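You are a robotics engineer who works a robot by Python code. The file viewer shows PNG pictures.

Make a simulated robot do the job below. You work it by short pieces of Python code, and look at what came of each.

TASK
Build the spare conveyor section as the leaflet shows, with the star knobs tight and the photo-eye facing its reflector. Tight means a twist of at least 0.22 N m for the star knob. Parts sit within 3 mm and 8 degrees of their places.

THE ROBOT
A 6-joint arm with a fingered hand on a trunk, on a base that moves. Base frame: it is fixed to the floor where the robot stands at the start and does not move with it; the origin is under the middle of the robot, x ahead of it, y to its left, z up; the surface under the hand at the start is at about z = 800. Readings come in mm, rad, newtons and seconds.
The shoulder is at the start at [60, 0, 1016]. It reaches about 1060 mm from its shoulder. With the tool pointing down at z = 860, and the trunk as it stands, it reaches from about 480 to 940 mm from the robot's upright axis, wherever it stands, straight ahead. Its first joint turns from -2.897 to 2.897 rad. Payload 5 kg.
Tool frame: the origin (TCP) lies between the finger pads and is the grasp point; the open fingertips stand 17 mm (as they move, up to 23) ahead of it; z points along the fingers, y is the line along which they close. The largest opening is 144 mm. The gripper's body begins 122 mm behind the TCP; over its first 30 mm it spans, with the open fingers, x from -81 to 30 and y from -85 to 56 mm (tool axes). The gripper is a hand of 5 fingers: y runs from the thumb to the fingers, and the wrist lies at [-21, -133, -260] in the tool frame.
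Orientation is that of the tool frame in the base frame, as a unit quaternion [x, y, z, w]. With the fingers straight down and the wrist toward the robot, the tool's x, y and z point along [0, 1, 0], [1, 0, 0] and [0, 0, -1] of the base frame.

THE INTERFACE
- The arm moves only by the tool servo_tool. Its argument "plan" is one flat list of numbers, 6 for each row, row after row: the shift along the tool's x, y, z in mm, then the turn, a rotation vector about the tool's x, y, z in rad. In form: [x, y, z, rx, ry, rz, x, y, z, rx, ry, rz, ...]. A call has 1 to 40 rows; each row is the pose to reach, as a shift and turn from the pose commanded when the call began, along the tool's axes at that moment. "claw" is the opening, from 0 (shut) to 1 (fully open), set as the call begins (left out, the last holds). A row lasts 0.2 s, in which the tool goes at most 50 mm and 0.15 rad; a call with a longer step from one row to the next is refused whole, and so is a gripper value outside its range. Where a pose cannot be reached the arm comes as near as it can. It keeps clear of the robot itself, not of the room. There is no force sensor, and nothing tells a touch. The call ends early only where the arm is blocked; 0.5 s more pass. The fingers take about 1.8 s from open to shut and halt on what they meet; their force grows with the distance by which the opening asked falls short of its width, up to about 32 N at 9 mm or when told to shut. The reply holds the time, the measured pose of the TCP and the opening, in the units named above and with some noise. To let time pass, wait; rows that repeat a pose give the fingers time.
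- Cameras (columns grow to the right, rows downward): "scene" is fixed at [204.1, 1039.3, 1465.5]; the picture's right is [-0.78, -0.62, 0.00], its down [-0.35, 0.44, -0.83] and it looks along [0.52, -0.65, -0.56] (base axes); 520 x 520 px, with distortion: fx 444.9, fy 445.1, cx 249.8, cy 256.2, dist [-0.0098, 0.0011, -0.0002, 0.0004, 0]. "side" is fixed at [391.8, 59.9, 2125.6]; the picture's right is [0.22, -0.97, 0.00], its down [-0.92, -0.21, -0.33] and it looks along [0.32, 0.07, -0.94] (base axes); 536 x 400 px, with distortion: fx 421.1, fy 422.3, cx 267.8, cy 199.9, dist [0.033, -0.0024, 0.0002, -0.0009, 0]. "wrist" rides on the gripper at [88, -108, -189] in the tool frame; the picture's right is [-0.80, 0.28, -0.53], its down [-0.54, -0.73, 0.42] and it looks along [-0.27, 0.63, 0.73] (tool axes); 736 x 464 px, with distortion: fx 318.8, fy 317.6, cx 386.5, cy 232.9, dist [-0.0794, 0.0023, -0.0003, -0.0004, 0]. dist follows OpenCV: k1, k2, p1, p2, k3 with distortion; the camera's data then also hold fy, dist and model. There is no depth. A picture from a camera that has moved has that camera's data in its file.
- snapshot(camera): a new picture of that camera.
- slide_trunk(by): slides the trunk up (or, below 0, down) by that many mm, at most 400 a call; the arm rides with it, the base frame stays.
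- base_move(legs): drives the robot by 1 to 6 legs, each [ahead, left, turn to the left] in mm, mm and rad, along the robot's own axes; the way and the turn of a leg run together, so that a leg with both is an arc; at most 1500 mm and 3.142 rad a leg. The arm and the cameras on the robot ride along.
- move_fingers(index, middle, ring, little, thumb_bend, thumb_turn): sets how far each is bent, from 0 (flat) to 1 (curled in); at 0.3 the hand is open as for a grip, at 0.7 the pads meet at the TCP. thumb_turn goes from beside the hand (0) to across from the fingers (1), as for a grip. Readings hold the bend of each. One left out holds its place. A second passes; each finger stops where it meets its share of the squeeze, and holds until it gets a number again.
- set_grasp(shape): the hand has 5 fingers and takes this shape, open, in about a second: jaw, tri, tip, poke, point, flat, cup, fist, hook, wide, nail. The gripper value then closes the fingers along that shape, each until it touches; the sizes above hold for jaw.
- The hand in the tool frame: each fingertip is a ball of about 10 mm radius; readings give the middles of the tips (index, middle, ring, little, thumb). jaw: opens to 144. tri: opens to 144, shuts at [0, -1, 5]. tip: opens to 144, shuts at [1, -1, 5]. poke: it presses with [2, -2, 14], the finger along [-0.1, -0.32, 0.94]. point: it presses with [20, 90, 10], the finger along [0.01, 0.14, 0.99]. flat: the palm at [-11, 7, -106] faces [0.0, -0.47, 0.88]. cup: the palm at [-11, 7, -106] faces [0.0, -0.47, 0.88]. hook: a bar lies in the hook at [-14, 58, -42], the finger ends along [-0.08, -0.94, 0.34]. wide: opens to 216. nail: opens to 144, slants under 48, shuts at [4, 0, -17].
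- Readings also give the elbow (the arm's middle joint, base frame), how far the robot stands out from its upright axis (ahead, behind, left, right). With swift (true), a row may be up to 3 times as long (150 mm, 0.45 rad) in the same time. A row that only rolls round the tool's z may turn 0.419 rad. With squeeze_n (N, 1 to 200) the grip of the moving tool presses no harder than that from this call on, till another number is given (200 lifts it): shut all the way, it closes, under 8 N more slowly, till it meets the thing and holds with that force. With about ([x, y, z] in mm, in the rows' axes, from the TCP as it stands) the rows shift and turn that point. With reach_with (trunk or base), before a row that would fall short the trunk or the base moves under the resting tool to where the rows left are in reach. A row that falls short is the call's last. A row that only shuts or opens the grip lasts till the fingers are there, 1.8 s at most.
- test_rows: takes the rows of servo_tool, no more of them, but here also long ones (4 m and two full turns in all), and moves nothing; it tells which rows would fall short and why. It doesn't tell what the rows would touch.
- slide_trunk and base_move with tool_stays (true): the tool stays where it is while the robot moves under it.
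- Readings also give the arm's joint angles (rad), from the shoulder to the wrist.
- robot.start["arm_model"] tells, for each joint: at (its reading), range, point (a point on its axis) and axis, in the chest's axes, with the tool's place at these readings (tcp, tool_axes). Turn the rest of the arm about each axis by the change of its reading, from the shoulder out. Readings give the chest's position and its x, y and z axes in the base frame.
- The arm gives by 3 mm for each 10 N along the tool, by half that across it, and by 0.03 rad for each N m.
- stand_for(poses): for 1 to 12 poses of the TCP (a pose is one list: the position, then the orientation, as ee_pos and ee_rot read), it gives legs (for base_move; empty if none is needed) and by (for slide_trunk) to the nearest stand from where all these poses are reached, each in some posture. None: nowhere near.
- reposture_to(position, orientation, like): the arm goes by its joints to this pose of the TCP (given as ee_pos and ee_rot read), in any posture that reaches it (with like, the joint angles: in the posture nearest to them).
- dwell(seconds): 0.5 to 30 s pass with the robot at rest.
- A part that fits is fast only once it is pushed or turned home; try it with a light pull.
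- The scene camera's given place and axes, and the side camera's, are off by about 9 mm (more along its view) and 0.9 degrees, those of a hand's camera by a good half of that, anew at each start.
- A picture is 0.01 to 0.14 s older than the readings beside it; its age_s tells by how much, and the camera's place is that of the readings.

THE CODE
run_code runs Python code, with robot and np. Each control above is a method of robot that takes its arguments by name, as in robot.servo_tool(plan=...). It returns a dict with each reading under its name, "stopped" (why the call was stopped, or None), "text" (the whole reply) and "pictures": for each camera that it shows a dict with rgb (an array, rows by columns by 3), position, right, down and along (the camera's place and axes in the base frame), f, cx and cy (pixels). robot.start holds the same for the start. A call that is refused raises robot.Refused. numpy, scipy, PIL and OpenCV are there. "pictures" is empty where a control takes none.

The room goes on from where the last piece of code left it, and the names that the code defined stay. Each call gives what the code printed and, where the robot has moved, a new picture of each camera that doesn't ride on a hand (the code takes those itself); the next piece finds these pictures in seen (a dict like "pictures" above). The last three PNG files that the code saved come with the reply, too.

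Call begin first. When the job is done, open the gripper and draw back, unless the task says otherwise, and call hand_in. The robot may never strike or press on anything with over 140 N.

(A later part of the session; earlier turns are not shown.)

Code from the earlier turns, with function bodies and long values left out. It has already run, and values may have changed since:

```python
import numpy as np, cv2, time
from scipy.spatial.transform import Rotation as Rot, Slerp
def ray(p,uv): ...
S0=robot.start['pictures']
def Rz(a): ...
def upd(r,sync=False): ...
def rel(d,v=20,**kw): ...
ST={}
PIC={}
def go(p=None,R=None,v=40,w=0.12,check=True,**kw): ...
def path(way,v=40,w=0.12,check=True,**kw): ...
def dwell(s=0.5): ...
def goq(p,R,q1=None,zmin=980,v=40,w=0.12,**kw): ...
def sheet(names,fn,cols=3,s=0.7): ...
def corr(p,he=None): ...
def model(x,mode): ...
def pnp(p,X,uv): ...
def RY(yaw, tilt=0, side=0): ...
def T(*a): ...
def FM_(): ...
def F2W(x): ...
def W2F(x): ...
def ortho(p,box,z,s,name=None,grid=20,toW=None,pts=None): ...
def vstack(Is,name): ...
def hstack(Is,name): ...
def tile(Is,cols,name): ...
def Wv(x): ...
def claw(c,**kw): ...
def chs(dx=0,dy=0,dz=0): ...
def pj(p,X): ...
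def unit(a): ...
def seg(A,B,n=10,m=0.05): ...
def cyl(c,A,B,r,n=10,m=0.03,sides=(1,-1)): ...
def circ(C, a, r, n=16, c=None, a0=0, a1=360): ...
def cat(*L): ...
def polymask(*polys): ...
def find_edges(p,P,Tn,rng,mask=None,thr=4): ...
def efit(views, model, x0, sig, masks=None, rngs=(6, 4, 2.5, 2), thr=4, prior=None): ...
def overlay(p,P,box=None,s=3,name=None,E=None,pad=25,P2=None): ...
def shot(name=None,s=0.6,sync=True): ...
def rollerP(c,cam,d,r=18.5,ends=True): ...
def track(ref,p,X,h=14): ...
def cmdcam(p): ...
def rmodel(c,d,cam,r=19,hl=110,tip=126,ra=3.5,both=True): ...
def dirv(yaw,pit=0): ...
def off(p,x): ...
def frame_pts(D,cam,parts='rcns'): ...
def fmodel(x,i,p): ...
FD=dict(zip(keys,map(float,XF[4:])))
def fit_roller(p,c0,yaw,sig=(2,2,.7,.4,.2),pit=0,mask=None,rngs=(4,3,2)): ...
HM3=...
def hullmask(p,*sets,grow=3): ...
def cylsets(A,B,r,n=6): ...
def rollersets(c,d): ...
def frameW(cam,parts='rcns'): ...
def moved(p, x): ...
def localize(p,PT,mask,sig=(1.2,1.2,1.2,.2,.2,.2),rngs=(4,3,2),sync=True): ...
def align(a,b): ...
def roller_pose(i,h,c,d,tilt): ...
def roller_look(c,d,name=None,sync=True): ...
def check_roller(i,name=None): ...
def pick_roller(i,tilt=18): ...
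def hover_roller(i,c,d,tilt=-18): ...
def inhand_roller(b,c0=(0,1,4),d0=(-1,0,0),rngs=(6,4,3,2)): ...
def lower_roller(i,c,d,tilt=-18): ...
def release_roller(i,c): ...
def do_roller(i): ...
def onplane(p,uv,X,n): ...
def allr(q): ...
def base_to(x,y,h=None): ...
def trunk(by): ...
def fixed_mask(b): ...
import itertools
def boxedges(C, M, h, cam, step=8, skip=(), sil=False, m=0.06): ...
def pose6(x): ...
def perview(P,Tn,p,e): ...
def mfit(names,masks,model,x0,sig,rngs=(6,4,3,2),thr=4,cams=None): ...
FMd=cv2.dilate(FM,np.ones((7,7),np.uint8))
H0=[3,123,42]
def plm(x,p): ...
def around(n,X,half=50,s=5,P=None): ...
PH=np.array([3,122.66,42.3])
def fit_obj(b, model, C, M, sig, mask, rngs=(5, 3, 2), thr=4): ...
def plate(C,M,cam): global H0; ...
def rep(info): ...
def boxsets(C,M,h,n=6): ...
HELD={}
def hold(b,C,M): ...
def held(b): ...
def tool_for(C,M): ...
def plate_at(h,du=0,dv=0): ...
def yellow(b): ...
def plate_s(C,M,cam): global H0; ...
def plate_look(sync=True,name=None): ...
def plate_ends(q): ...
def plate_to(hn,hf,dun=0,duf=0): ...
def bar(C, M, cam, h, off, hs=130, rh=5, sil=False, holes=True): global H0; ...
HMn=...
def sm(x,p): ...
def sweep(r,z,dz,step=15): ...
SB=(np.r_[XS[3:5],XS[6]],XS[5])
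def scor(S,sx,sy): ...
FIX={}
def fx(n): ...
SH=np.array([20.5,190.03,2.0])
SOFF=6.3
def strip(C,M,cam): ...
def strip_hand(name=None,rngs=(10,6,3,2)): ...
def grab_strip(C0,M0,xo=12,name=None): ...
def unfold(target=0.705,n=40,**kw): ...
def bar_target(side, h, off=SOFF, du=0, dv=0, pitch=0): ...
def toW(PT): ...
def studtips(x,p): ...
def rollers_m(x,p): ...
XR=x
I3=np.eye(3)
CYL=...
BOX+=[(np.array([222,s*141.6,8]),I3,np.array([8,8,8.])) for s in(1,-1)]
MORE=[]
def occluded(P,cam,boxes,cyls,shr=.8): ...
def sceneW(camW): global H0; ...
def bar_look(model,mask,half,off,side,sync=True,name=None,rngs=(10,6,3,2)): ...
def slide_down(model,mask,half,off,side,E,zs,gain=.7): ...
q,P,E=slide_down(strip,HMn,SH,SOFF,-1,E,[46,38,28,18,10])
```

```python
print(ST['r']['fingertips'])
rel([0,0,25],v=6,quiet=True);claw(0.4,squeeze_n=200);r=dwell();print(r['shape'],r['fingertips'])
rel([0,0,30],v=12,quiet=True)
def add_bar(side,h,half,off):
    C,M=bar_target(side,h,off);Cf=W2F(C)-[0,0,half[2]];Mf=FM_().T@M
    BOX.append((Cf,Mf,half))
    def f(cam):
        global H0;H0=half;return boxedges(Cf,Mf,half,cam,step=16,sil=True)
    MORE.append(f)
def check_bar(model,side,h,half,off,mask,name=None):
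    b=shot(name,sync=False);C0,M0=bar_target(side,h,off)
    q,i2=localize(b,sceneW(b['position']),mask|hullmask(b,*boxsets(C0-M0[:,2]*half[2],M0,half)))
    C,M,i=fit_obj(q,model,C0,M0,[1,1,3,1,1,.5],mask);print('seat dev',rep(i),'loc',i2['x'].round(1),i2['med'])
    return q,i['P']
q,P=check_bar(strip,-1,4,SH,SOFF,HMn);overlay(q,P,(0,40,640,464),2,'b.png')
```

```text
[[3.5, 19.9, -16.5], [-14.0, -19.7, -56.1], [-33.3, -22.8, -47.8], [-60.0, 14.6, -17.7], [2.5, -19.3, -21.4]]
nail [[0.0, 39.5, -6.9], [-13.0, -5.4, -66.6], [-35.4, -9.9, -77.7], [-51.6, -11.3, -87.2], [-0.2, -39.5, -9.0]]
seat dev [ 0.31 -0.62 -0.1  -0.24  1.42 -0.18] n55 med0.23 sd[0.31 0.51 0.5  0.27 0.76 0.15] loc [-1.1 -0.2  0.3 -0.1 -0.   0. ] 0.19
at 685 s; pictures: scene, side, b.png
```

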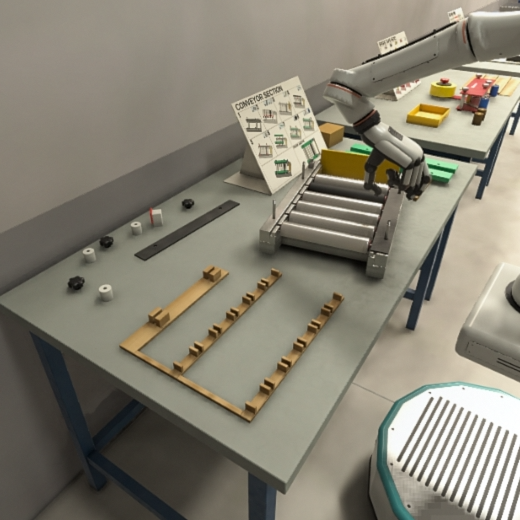

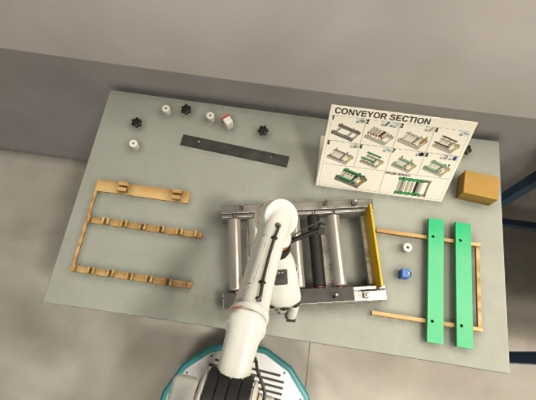

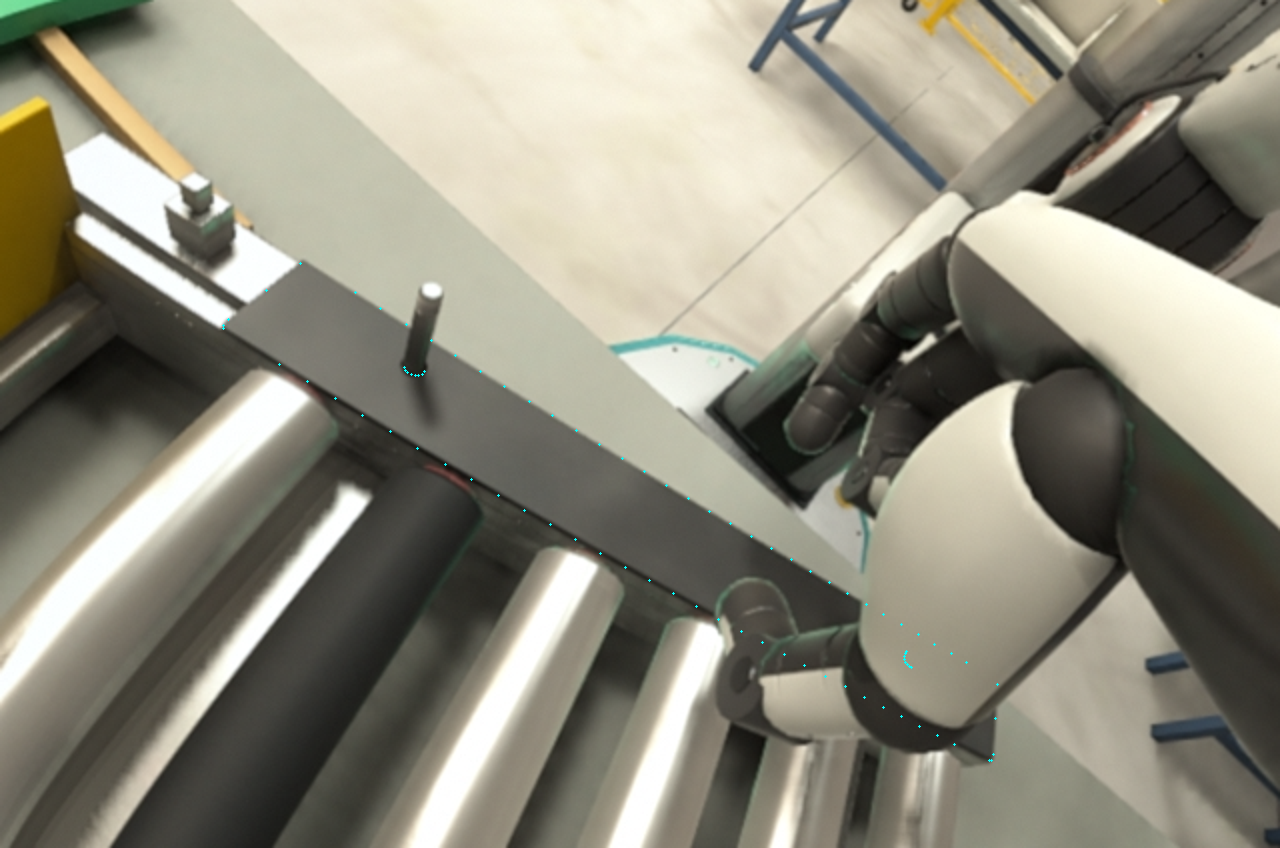

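```python
add_bar(-1,4,SH,SOFF)
path([(ST['p']*[1,1,0]+[0,0,1000],None),(np.array([600,130,1000.]),RY(-85)),(np.array([680,200,1000.]),RY(0))],v=40,w=.12)
base_to(170,230,0.04)
upd(robot.set_grasp(shape='fist'))
for n,p,yaw in[('B0',(960,130,960),5),('B1',(1040,300,930),5),('B2',(1030,480,930),15),('B3',(950,560,930),10)]:
    goq(np.array(p,float),RY(yaw),zmin=920);shot(n)
sheet(['B0','B1','B2','B3'],'a.png',2,1.0)
```

```text
at [ 679.7  198.4 1000.6] err [-0.3 -1.6  0.6] [ 0.  -0.2 -0.2] w 57.5 q [-0.2  -0.12  0.    2.05 -0.39  0.67  0.17] t 691.4
base None [169.7, 228.2, 0.041] [169.4, 230.3, 1013.2] [746.7, 352.0, 999.6]
at [962.1 130.1 959.4] err [ 2.1  0.1 -0.6] [0.3 0.2 0. ] w 0.0 q [ 0.26  0.53  0.    1.32  0.09  0.8  -0.7 ] t 697.6
at [1038.   304.7  931.6] err [-2.   4.7  1.6] [-0.2 -0.   0. ] w 0.0 q [-0.02  0.74  0.    1.05 -0.18  0.81 -0.26] t 700.4
at [1030.6  479.4  929.4] err [ 0.6 -0.6 -0.6] [ 0.  -0.3 -0. ] w 0.0 q [-0.24  0.84  0.    0.89 -0.24  0.88 -0.22] t 702.5
at [950.9 560.5 931.6] err [0.9 0.5 1.6] [ 0.  0. -0.] w 0.0 q [-0.41  0.67  0.    1.17 -0.46  0.8   0.21] t 704.3
at 705 s; pictures: scene, side, a.png
```

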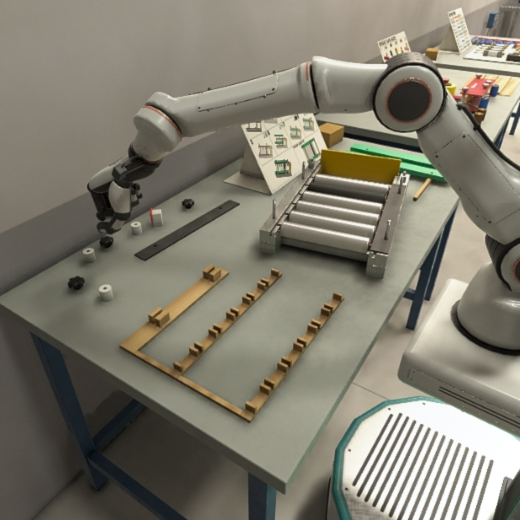

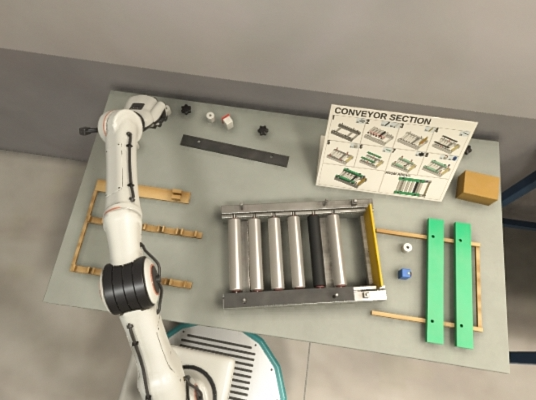

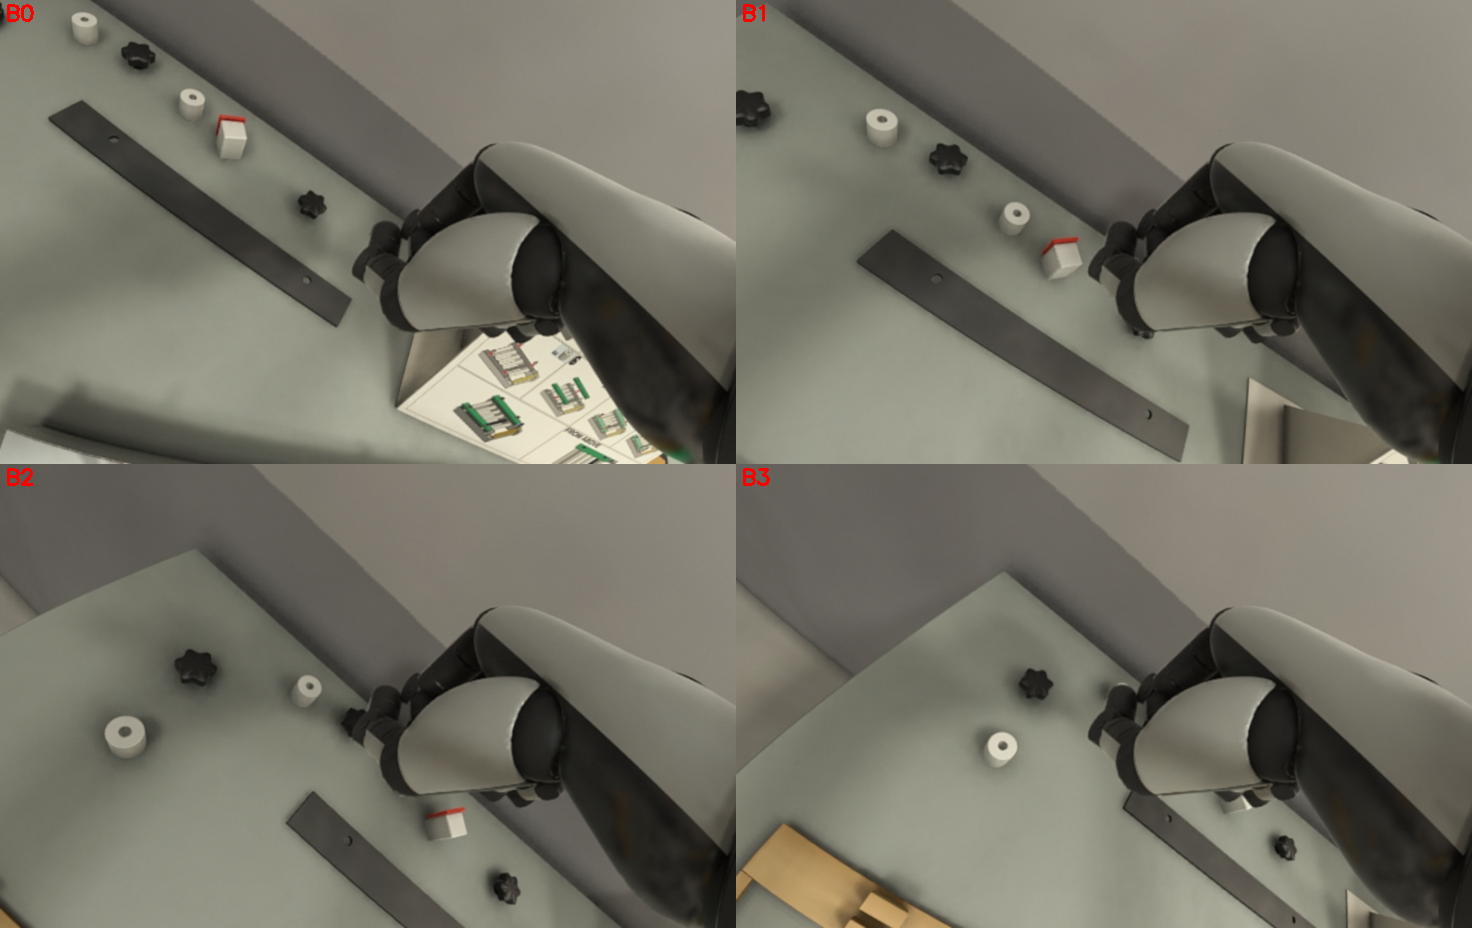

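```python
SP={};KN={}
SP[1],e=T('B2',(125,268),'B3',(267,282),'S1',(151,86),'S2',(234,175));print(SP[1],e)
SP[2],e=T('B0',(85,20),'B1',(146,119),'B2',(310,222),'S1',(295,91));print(SP[2],e)
SP[3],e=T('B0',(193,97),'B1',(281,213),'S1',(379,173));print(SP[3],e)
KN[1],e=T('B2',(196,201),'B3',(301,218),'S1',(205,62),'B1',(13,104));print(KN[1],e)
KN[2],e=T('B0',(138,52),'B1',(213,157),'S1',(334,125));print(KN[2],e)
KN[3],e=T('B0',(313,202),'B2',(510,423),'B3',(552,382));print(KN[3],e)
RF,e=T('B0',(233,131),'B1',(331,255),'B2',(456,360));print(RF,e)
Is=[around(n,X-[0,0,10],28,6.8) for n,X in[('B2',SP[1]),('B2',KN[1]),('S1',KN[1]),('B0',KN[2]),('B0',RF),('B1',RF),('B2',RF),('SA0',KN[1])]]
tile(Is,4,'a.png')
```

```text
[944.682 634.566 827.022] [1.0, 0.73, 0.27, 0.4]
[1100.749  568.535  826.872] [0.46, 1.26, 0.18, 0.69]
[1108.81   409.723  827.524] [0.39, 0.65, 0.61]
[1030.974  655.746  817.254] [1.24, 0.98, 0.79, 0.79]
[1117.869  502.054  820.366] [0.14, 0.16, 0.2]
[1099.629  219.478  821.24 ] [0.24, 0.65, 0.71]
[1096.636  342.81   839.55 ] [0.42, 0.38, 0.62]
at 705 s; pictures: a.png
```

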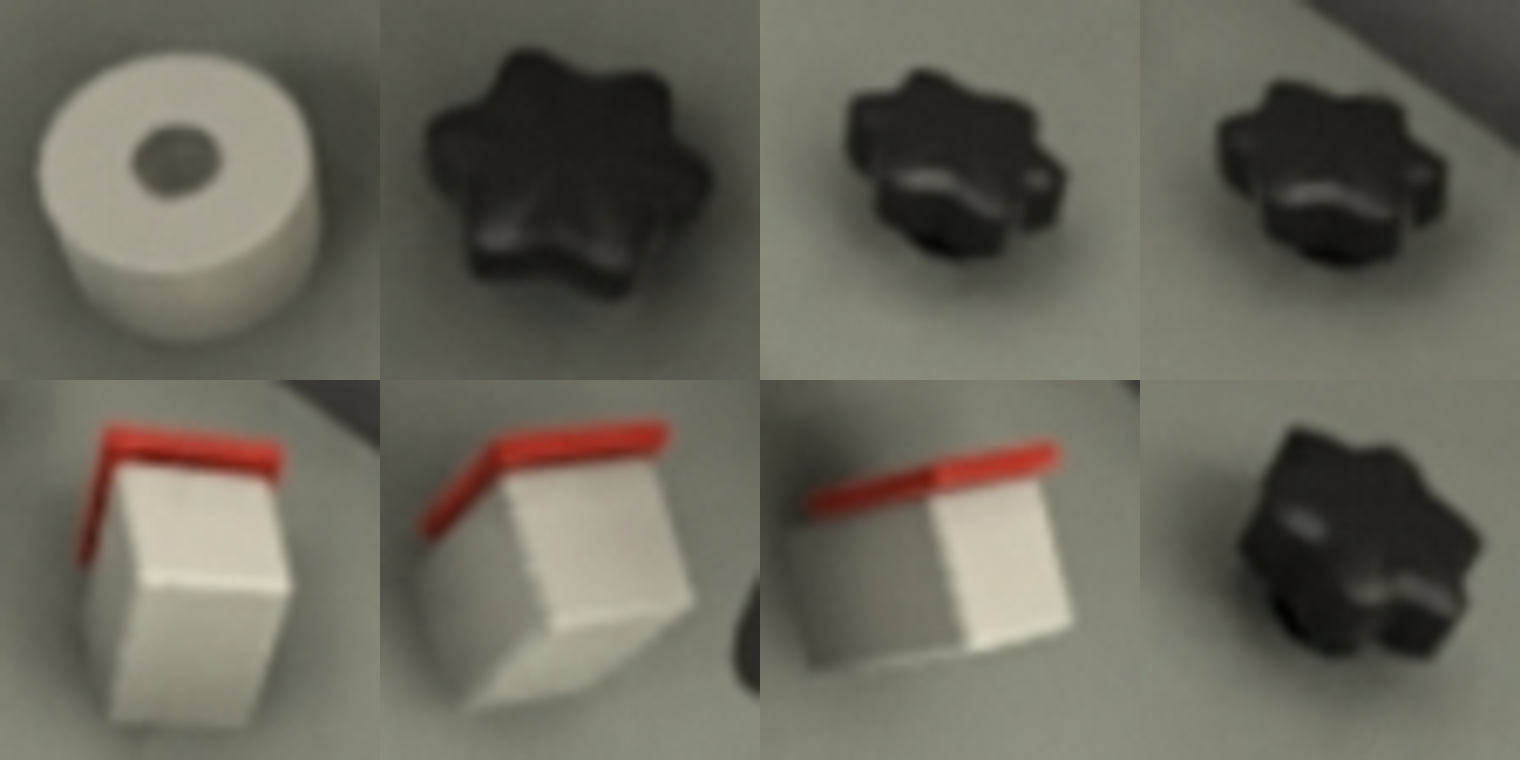

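```python
# wall: the horizontal paint line, seen from two cameras
def plane_of(p,a,b_):
    o,d1=ray(p,np.array(a,float));_,d2=ray(p,np.array(b_,float));n=unit(np.cross(d1,d2));return n,n@o
sd0=off(S0['side'],FIX['side'])
pl=[plane_of(sd0,(0,47.7),(320,84)),plane_of(corr(PIC['B0']),(195,0),(455,163)),plane_of(corr(PIC['B2']),(237,0),(440,178))]
for y in(0,500):
    A=np.array([n[[0,2]] for n,d in pl]);bb=np.array([d-n[1]*y for n,d in pl]);print(y,np.linalg.lstsq(A,bb,rcond=None)[:2])
upd(robot.set_grasp(shape='nail'));claw(0.335,squeeze_n=200)
def grab_strip(C0,M0,xo=12,name=None):
    yaw=np.degrees(np.arctan2(M0[1,0],M0[0,0]));R=RY(yaw);T0=np.array([xo,-1.5,-7.7])
    go(C0-R@T0+[0,0,22],R,v=15,w=.05,quiet=True);b=shot();C,M,i1=fit_obj(b,strip,C0,M0,[3,3,.7,.1,.1,1],HMn,rngs=(8,5,3,2));print(C,rep(i1))
    yaw=np.degrees(np.arctan2(M[1,0],M[0,0]));R=RY(yaw)
    go(C-R@T0+[0,0,7],R,v=6,quiet=True);b=shot();C,M,i1=fit_obj(b,strip,C,M,[3,3,.7,.1,.1,1],HMn)
    go(C-R@T0+[0,0,-2.5],R,v=3,quiet=True);b=shot(sync=False);C,M,i1=fit_obj(b,strip,C,M,[2,2,2,.1,.1,.3],HMn);print((C-b['tp'])@b['tR'],ST['r']['fingertips'])
    r=claw(0,squeeze_n=12);r=dwell();print(r['width'],r['fingertips'])
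    b=shot(name,sync=False);C,M,i1=fit_obj(b,strip,C,M,[2,2,2,1,2,1],HMn);hold(b,C,M);print(HELD['c'])
    rel([0,0,6],v=4,quiet=True);b,P=strip_hand()
    unfold(middle=0.9,ring=0.86)
    for k in range(3):
        rel([0,0,9],v=4,quiet=True);b,P=strip_hand(rngs=(14,10,6,3,2))
    return b,P
go(SB[0]+[0,0,110],RY(0))
b,P=grab_strip(SB[0],Rz(SB[1]));overlay(b,P,(60,80,620,450),2,'a.png')
```

```text
0 (array([1262.898,  920.556]), array([36.909]))
500 (array([1256.058,  860.388]), array([764.529]))
at [1008.5  299.4  912.6] err [-0.4  1.8 -0.6] [0.2 0.4 0.3] w 44.9 q [-0.03  0.66  0.    1.24 -0.24  0.7  -0.08] t 709.8
[1007.815  297.622  803.945] [-1.04 -0.01  0.75 -0.03 -0.01 -0.05] n56 med0.08 sd[0.16 0.25 0.28 0.09 0.1  0.06]
[11.693 -2.267 -9.905] [[1.9, 33.6, -15.2], [-12.9, -5.9, -67.0], [-35.7, -10.2, -78.5], [-51.8, -12.1, -88.1], [1.9, -34.7, -17.5]]
34.3 [[3.2, 26.8, -16.4], [-13.4, -5.0, -74.6], [-34.7, -8.6, -85.6], [-51.7, -9.9, -94.0], [1.7, -30.2, -18.1]]
[ 12.041  -1.631 -10.36 ]
c [12.4 -1.3 -7.1] dM [-0.91 -0.16 -0.21] end z 802.9 808.7 52 0.08 [2.6, 25.3, -15.3] [2.6, -29.6, -17.5]
19 [[2.6, 25.3, -15.3], [-13.3, -18.5, -55.8], [-33.5, -22.4, -49.2], [-59.1, 8.7, -20.4], [2.6, -29.6, -17.5]] [0.71, 0.9, 0.86, 0.71, 0.48, 1.0]
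c [11.7 -1.4 -7.2] dM [-0.55  0.52 -0.04] end z 811.1 820.1 44 0.08 [2.6, 25.3, -15.3] [2.6, -29.6, -17.5]
c [12.8 -1.2 -6.8] dM [-0.36 -0.46 -0.19] end z 819.8 831.6 49 0.09 [2.6, 25.3, -15.3] [2.6, -29.6, -17.5]
c [12.1 -1.3 -7.1] dM [0.23 0.45 0.13] end z 828.6 838.8 44 0.06 [2.6, 25.3, -15.3] [2.6, -29.6, -17.5]
at 744 s; pictures: scene, side, a.png
```

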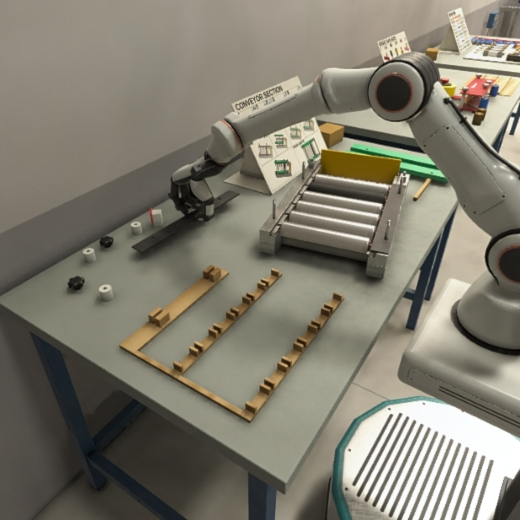

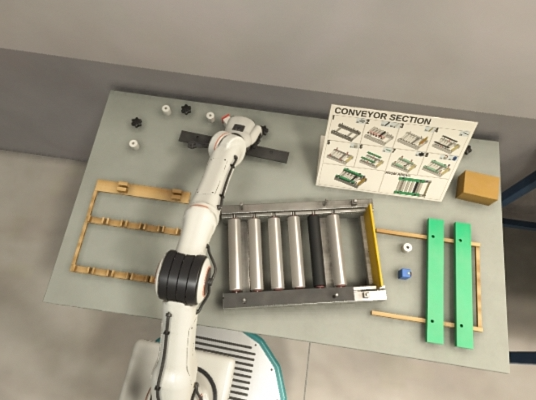

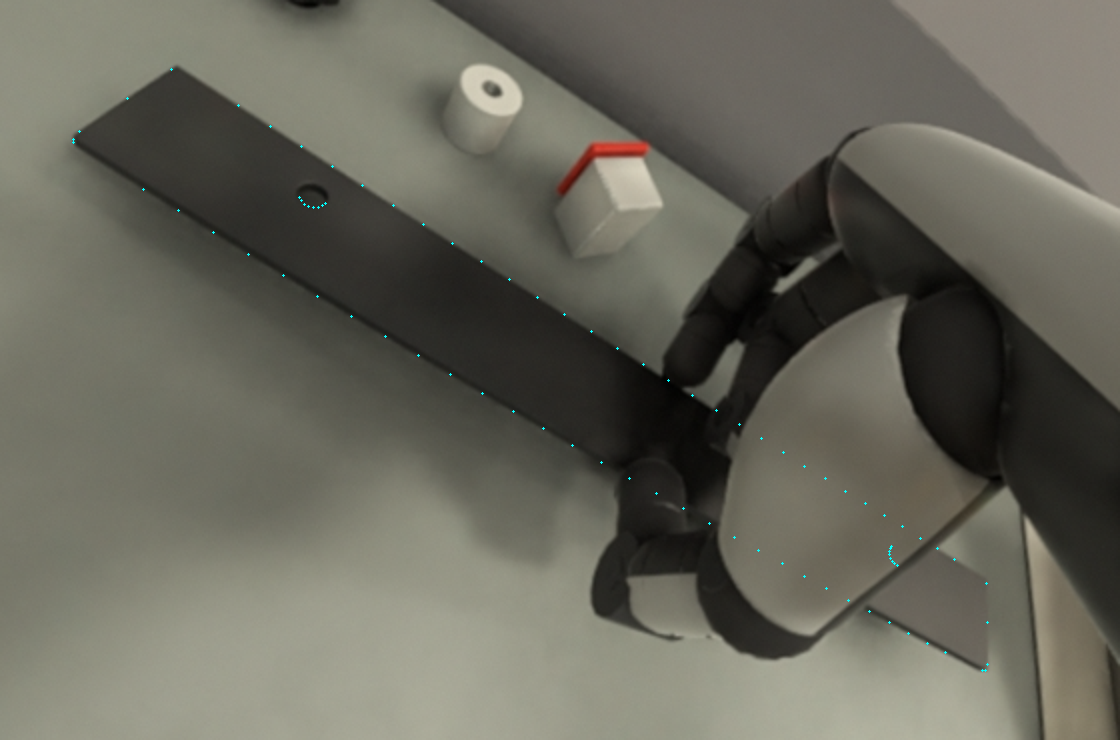

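```python
b=shot();pT,RT=tool_for(*bar_target(1,95))
path([(ST['p']*[1,1,0]+[0,0,900],None),(np.array([900,270,965.]),RY(5)),(pT,RT)],v=20,w=.04)
go(*tool_for(*bar_target(1,72)),v=8,w=.02,quiet=True);q,P,E=bar_look(strip,HMn,SH,SOFF,1)
for it in range(5):
    go(*tool_for(*bar_target(1,63)),v=3,w=.01,quiet=True);q,P,E=bar_look(strip,HMn,SH,SOFF,1)
    if max(np.linalg.norm(e[:2]) for e in E)<.7:break
I1=overlay(q,P,(0,40,640,464),1.8)
go(*tool_for(*bar_target(1,53)),v=1.5,w=.01,quiet=True);q,P,E=bar_look(strip,HMn,SH,SOFF,1,sync=False)
I1.save('a.png');hstack([around(q,F2W([-130,141.6,56]),30,10,P),around(q,F2W([130,141.6,56]),50,6,P)],'b.png')
```

```text
at [818.7  76.  956.3] err [-1.5  1.  -0.8] [0.1 0.5 0.2] w 40.6 q [ 0.48  0.26  0.    1.73  0.42  0.9  -1.35] t 749.6
slip [-0.  -0.   0.5] [-0.3  0.  -0.2] 53 0.08 loc [ 0.6  0.1  0.1 -0.  -0.   0.1] 117 0.19 
  hole err (cam side, other) [-0.4  0.5 66.1] [-0.2  0.8 67.8] lag [0. 0. 0.]
slip [0.2 0.  0. ] [-0.1 -0.  -0.1] 49 0.08 loc [-0.6 -0.3 -0.4 -0.   0.1 -0. ] 121 0.16 
  hole err (cam side, other) [ 0.3 -0.3 59.1] [ 0.5 -0.4 59.1] lag [0. 0. 0.]
slip [-1.1 -0.2 -0.5] [0.3 0.5 0.2] 54 0.11 loc [ 0.  -0.8 -0.9  0.1  0.   0.1] 118 0.2 
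  hole err (cam side, other) [ 0.7 -0.5 50.6] [ 0.9  0.5 48.3] lag [0.2 0.3 0. ]
at 755 s; pictures: scene, side, a.png, b.png
```

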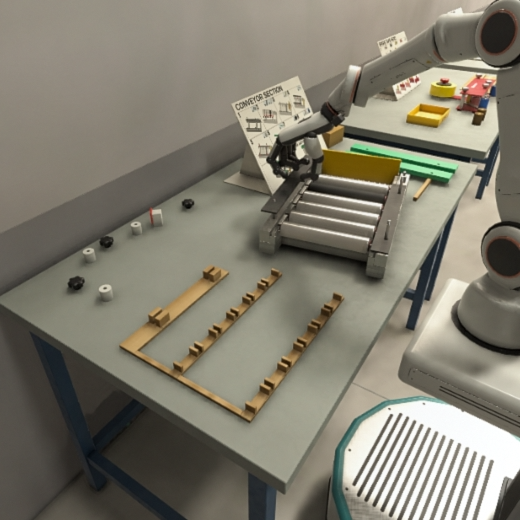

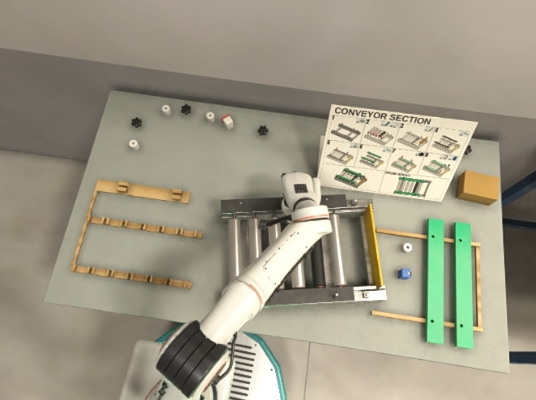

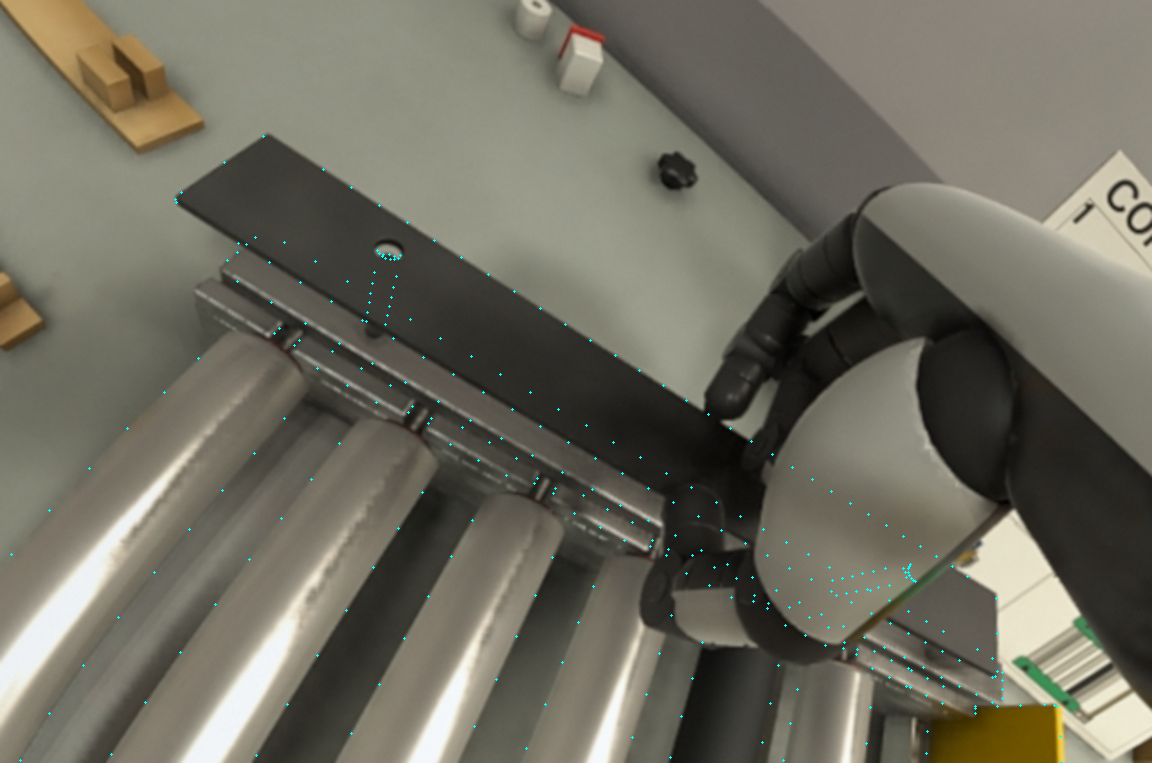

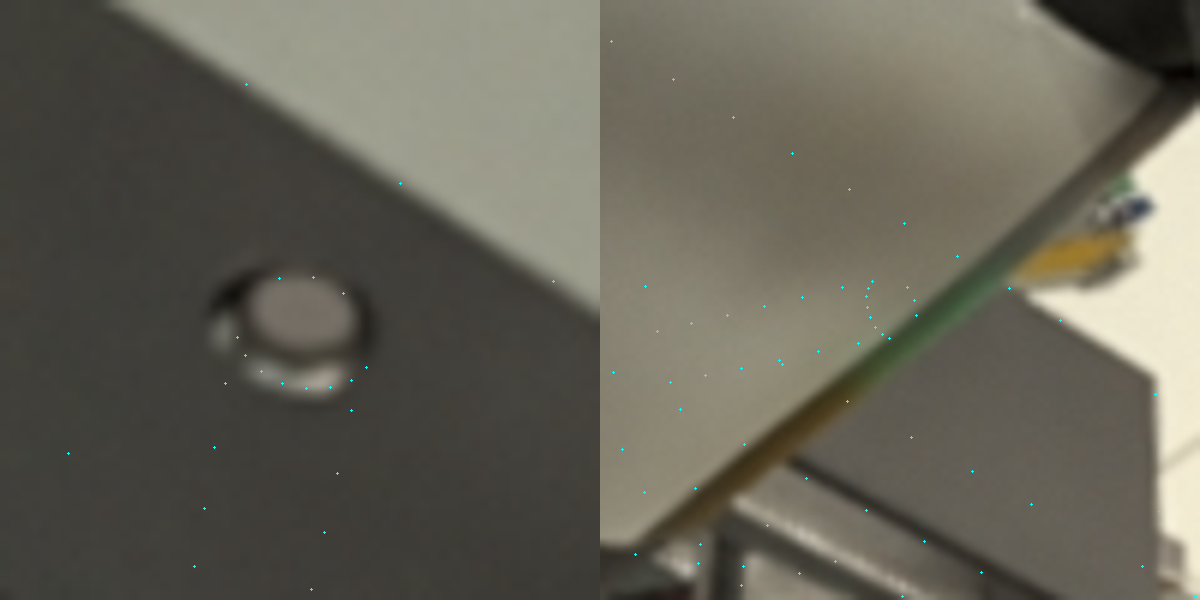

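```python
q,P,E=slide_down(strip,HMn,SH,SOFF,1,E,[42,32,22,13,6])
print(ST['r']['fingertips'])
claw(0.34,squeeze_n=200);dwell();rel([0,0,25],v=6,quiet=True);claw(0.4);rel([0,0,30],v=12,quiet=True)
q,P=check_bar(strip,1,4,SH,SOFF,HMn);overlay(q,P,(0,40,640,464),2,'a.png')
```

```text
slip [ 0.5  0.7 -0.3] [ 1.1  0.4 -0.2] 52 0.08 loc [ 0.1  0.3  0.4 -0.  -0.   0.1] 115 0.21 
  hole err (cam side, other) [ 0.3  0.6 45.8] [ 0.4  0.7 38.8] lag [ 0.4 -0.3  0. ]
slip [2.9 0.5 1. ] [-0.5 -1.6 -1. ] 54 0.38 loc [-0.3 -0.  -0.3  0.1 -0.   0. ] 105 0.21 
  hole err (cam side, other) [-2.7  2.5 34.2] [-2.6 -2.2 29.2] lag [-0.3 -0.6  0.5]
slip [-1.9  0.7  0.2] [0.4 1.3 0.8] 40 0.15 loc [-0.6  0.5  1.  -0.1  0.1  0.1] 97 0.2 
  hole err (cam side, other) [-0.8  1.  23.9] [-0.6  0.4 17.2] lag [-0.6  1.1 -0.5]
slip [-1.9 -4.8  2.7] [-1.3 -0.5 -0.2] 30 0.3 loc [-0.3 -0.3 -0.4 -0.1  0.   0.1] 68 0.15 
  hole err (cam side, other) [ 2.  -2.8 10.7] [ 2.3 -4.6  9.8] lag [ 0.2  0.9 -0.5]
slip [-1.2 -2.8 -0.6] [-0.8  3.4 -0. ] 53 0.13 loc [ 0.1 -0.6 -0.6 -0.1 -0.   0.1] 71 0.17 
  hole err (cam side, other) [ 2.5 -3.   5.4] [ 2.7 -4.7  8.1] lag [0.6 0.4 0.1]
[[4.2, 22.1, -16.7], [-13.3, -18.5, -55.8], [-33.5, -22.4, -49.2], [-60.8, 13.5, -16.7], [4.1, -19.1, -21.5]]
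seat dev [ 0.13 -0.83 -0.08  0.09 -0.24 -0.07] n51 med0.07 sd[0.27 0.41 0.54 0.27 0.62 0.13] loc [-0.1 -1.3  0.8 -0.1 -0.   0. ] 0.15
at 770 s; pictures: scene, side, a.png
```

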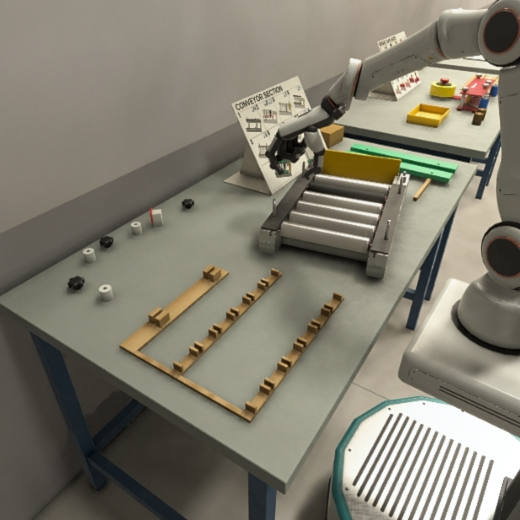

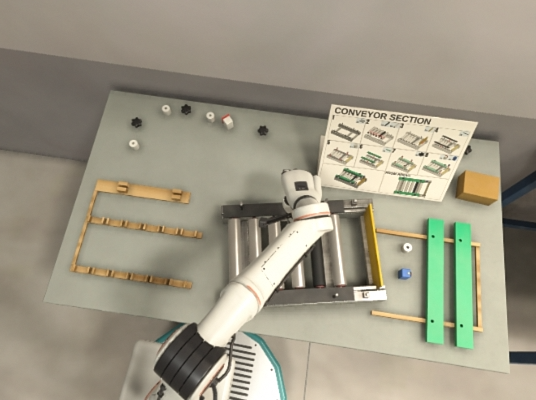

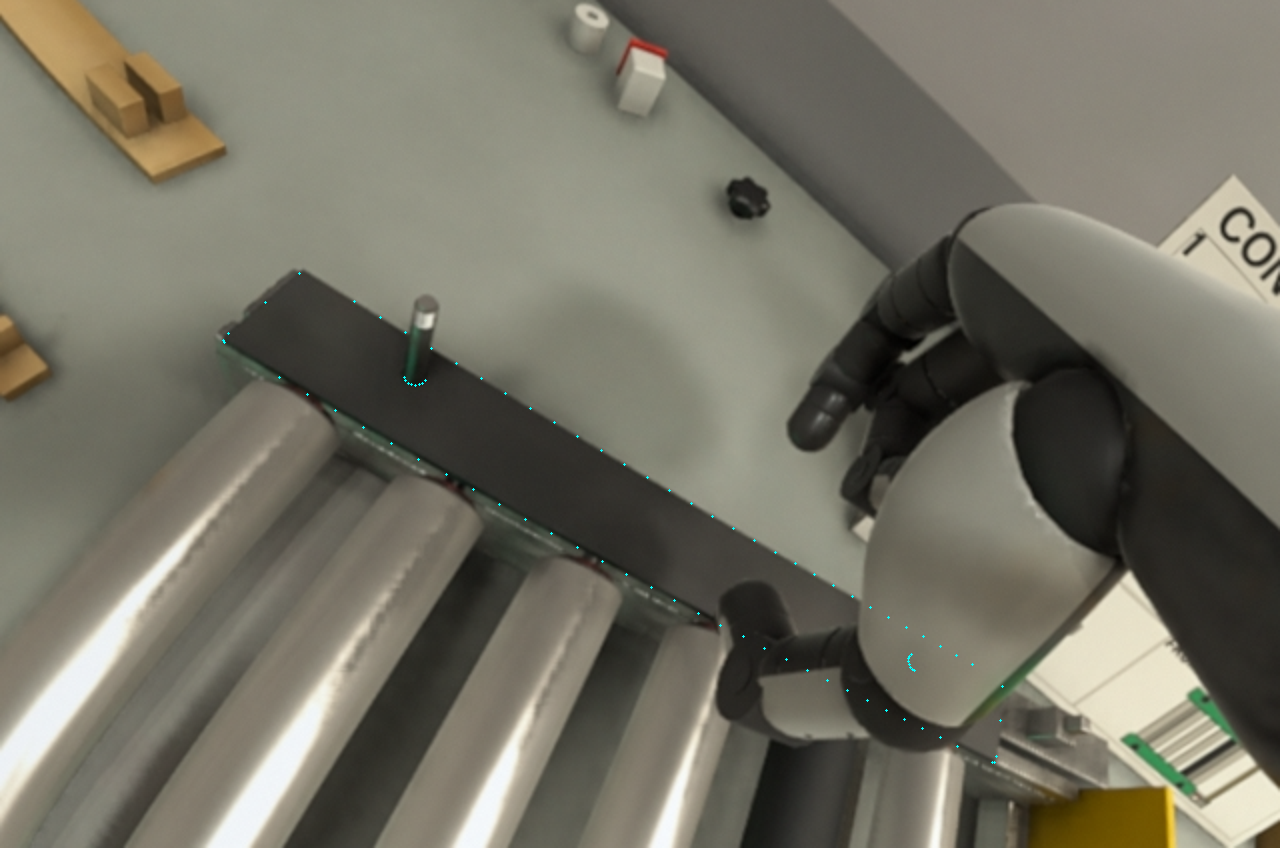

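```python
add_bar(1,4,SH,SOFF)
def spacer(C,M,cam,r=14,h=28,rh=4.6):
    # C: centre of the top face
    z=M[:,2]
    return cat(circ(C,z,r,24,cam),circ(C,z,rh,12,cam),cyl(cam,C-z*h,C,r,5,.15),circ(C-z*h,z,r,9,cam,-70,70))
def spm(x,p): return cat(*[spacer(np.r_[x[2*k:2*k+2],x[6]],I3,p['position'],*x[7:10]) for k in range(3)])
x,info=mfit(['B0','B1','B2','B3','S1','SA0'],[FMd]*4+[HMn]*2,spm,np.r_[SP[1][:2],SP[2][:2],SP[3][:2],827.3,14,28,4.6],[2]*7+[1,2,.5],rngs=(3,2));XSP=x
for k in range(3): SP[k+1]=np.r_[x[2*k:2*k+2],x[6]]
go(ST['p']*[1,1,0]+[0,0,980]);upd(robot.set_grasp(shape='tri'));claw(0.33)
R=RY(20);GS=np.array([0,1.0,-8.5])
goq(SP[1]-R@GS+[0,0,120],R,zmin=930);go(SP[1]-R@GS+[0,0,45]);b=shot('sp1a')
def spc(C,M,cam): return spacer(C,M,cam,*XSP[7:10])
C,M,i1=fit_obj(b,spc,SP[1],I3,[2,2,1,.2,.2,.01],HM3);print(C,rep(i1))
overlay(b,i1['P'],(280,180,520,400),4,'a.png')
```

```text
[ 944.27  635.18 1100.11  568.93 1108.93  410.34  827.53   13.45   25.64    4.13] 629 0.14 [0.44 0.48 0.69 0.47 0.69 0.43 0.68 0.05 0.22 0.06]
at [824.   77.1 980.6] err [2.6 2.  0.6] [-0.1 -0.  -0.1] w 57.5 q [ 0.48  0.24  0.    1.69  0.39  0.94 -1.33] t 770.5
at [945.2 637.1 938. ] err [ 1.9  2.3 -1. ] [-0.   0.2  0. ] w 46.3 q [-0.48  0.77  0.    0.99 -0.37  0.87  0.01] t 777.9
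at [945.8 639.4 864.2] err [2.5 4.6 0.2] [-0.1  0.2  0. ] w 46.3 q [-0.48  0.83  0.    1.08 -0.36  0.7   0.1 ] t 778.8
[943.781 634.829 827.68 ] [-0.49 -0.36  0.15 -0.03  0.01 -0.  ] n26 med0.12 sd[0.56 0.22 0.9  0.2  0.2  0.01]
at 779 s; pictures: scene, side, a.png
```

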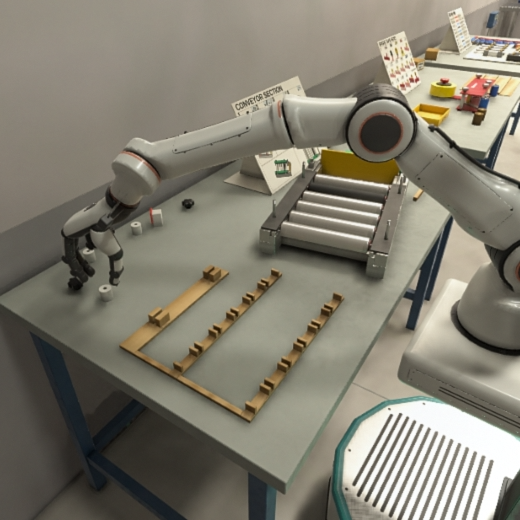

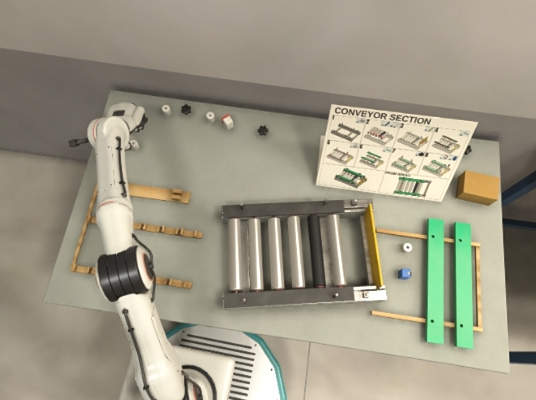

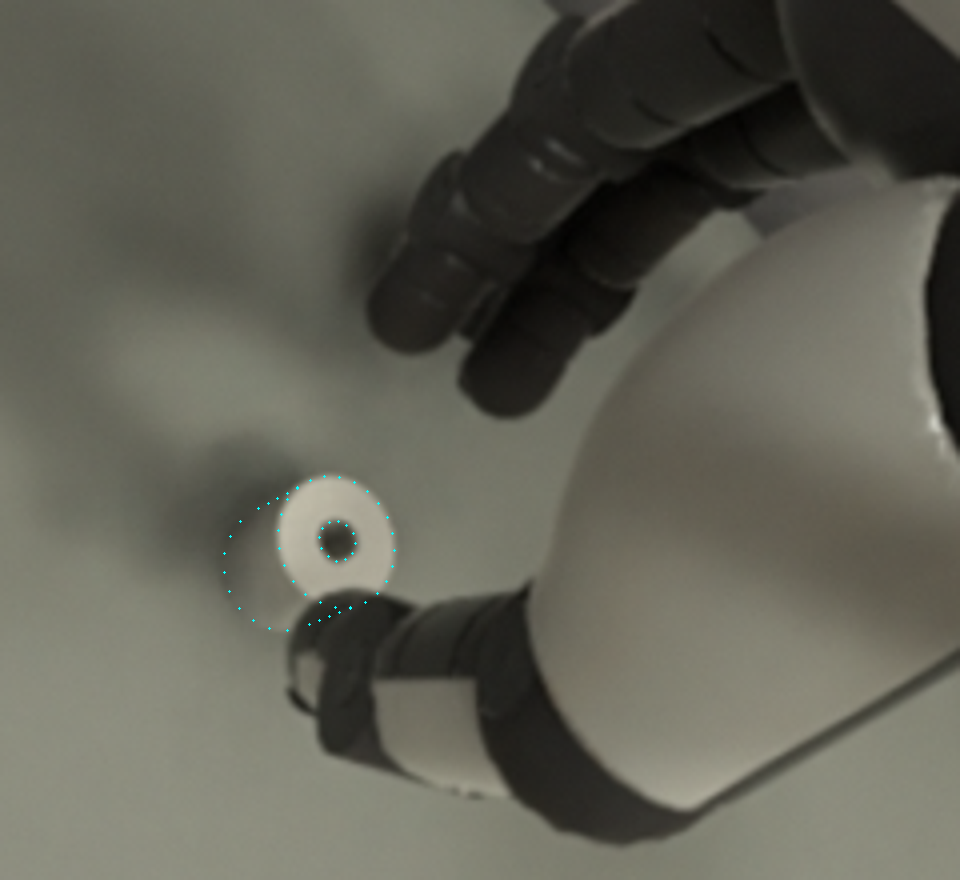

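```python
def tipmask(b,extra=0):
    f=np.array(ST['r']['fingertips']);S=[]
    sph=np.array([unit(v) for v in itertools.product((-1,0,1),repeat=3) if any(v)])
    th=f[4];chain=[(th,10),(th+[-2,-12,-28],13.5),(th*[1,.55,1]+[0,-34,-70],15)]
    for (a,ra),(c,rc) in zip(chain,chain[1:]): S.append(b['tp']+np.vstack([a+sph*ra,c+sph*rc])@b['tR'].T)
    return hullmask(b,*S,grow=1+extra)
HMB=polymask([(412,300),(425,265),(450,238),(480,222),(472,160),(490,135),(560,140),(736,220),(736,464),(640,464),(560,330),(450,375),(420,372),(408,340)])
def hmask(b): return HMB|tipmask(b)
def fingmask(b):
    f=np.array(ST['r']['fingertips']);sph=np.array([unit(v) for v in itertools.product((-1,0,1),repeat=3) if any(v)])
    return hullmask(b,*[b['tp']+np.vstack([t+sph*10,t*[1,.8,1]+[0,28,-45]+sph*12])@b['tR'].T for t in f[:2]],grow=1)
def pick_spacer(C0,yaw,tilt=0,sq=14):
    R=RY(yaw,tilt)
    go(C0-R@GS+[0,0,40],R,v=20,quiet=True);b=shot();C,M,i1=fit_obj(b,spc,C0,I3,[3,3,.7,.2,.2,.01],hmask(b)|fingmask(b),rngs=(6,4,2));print(C,rep(i1))
    go(C-R@GS+[0,0,8],R,v=12,quiet=True);b=shot();C,M,i1=fit_obj(b,spc,C,I3,[2,2,.5,.2,.2,.01],hmask(b)|fingmask(b));print(C,rep(i1))
    go(C-R@GS,R,v=5,quiet=True);claw(0,squeeze_n=sq);r=dwell(.8);print(r['width'],r['fingertips'])
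    b=shot(sync=False);C,M,i1=fit_obj(b,spc,C,I3,[3,3,.7,1,1,.01],hmask(b),rngs=(6,4,2));hold(b,C,M);print(HELD['c'],rep(i1));I1=around(b,C-[0,0,10],55,6,i1['P'])
    rel([0,0,16],v=6,quiet=True);rel([0,0,30],v=15,quiet=True)
    b=shot('sph',sync=False);C,M,i1=fit_obj(b,spc,*held(b),[1.5,1.5,1,4,4,.01],hmask(b),rngs=(4,3,2));hold(b,C,M);print(HELD['c'],HELD['M'][:,2],rep(i1))
    return I1,around(b,C-[0,0,10],55,6,i1['P'])
hstack(pick_spacer(SP[1],20),'a.png')
```

```text
[943.378 634.689 827.554] [-0.89 -0.49  0.02 -0.04  0.01  0.  ] n50 med0.14 sd[0.41 0.18 0.64 0.2  0.2  0.01]
[943.599 635.284 827.626] [ 0.22  0.6   0.07 -0.01 -0.    0.  ] n51 med0.14 sd[0.35 0.15 0.46 0.19 0.2  0.01]
16.2 [[13.2, 17.9, 6.1], [-11.5, 19.2, 5.0], [-35.6, -9.2, -89.7], [-51.4, -7.5, -97.4], [0.5, -20.3, 4.5]]
[ 0.411  1.231 -7.331] [-0.49  0.47  0.18 -0.39 -0.69  0.  ] n39 med0.13 sd[0.51 0.19 0.64 0.61 0.74 0.01]
[ 0.699  1.469 -7.646] [ 0.015 -0.011 -1.   ] [ 0.13  0.35  0.32 -0.26 -0.46  0.  ] n38 med0.17 sd[0.64 0.23 0.84 0.91 1.17 0.01]
at 789 s; pictures: scene, side, a.png
```

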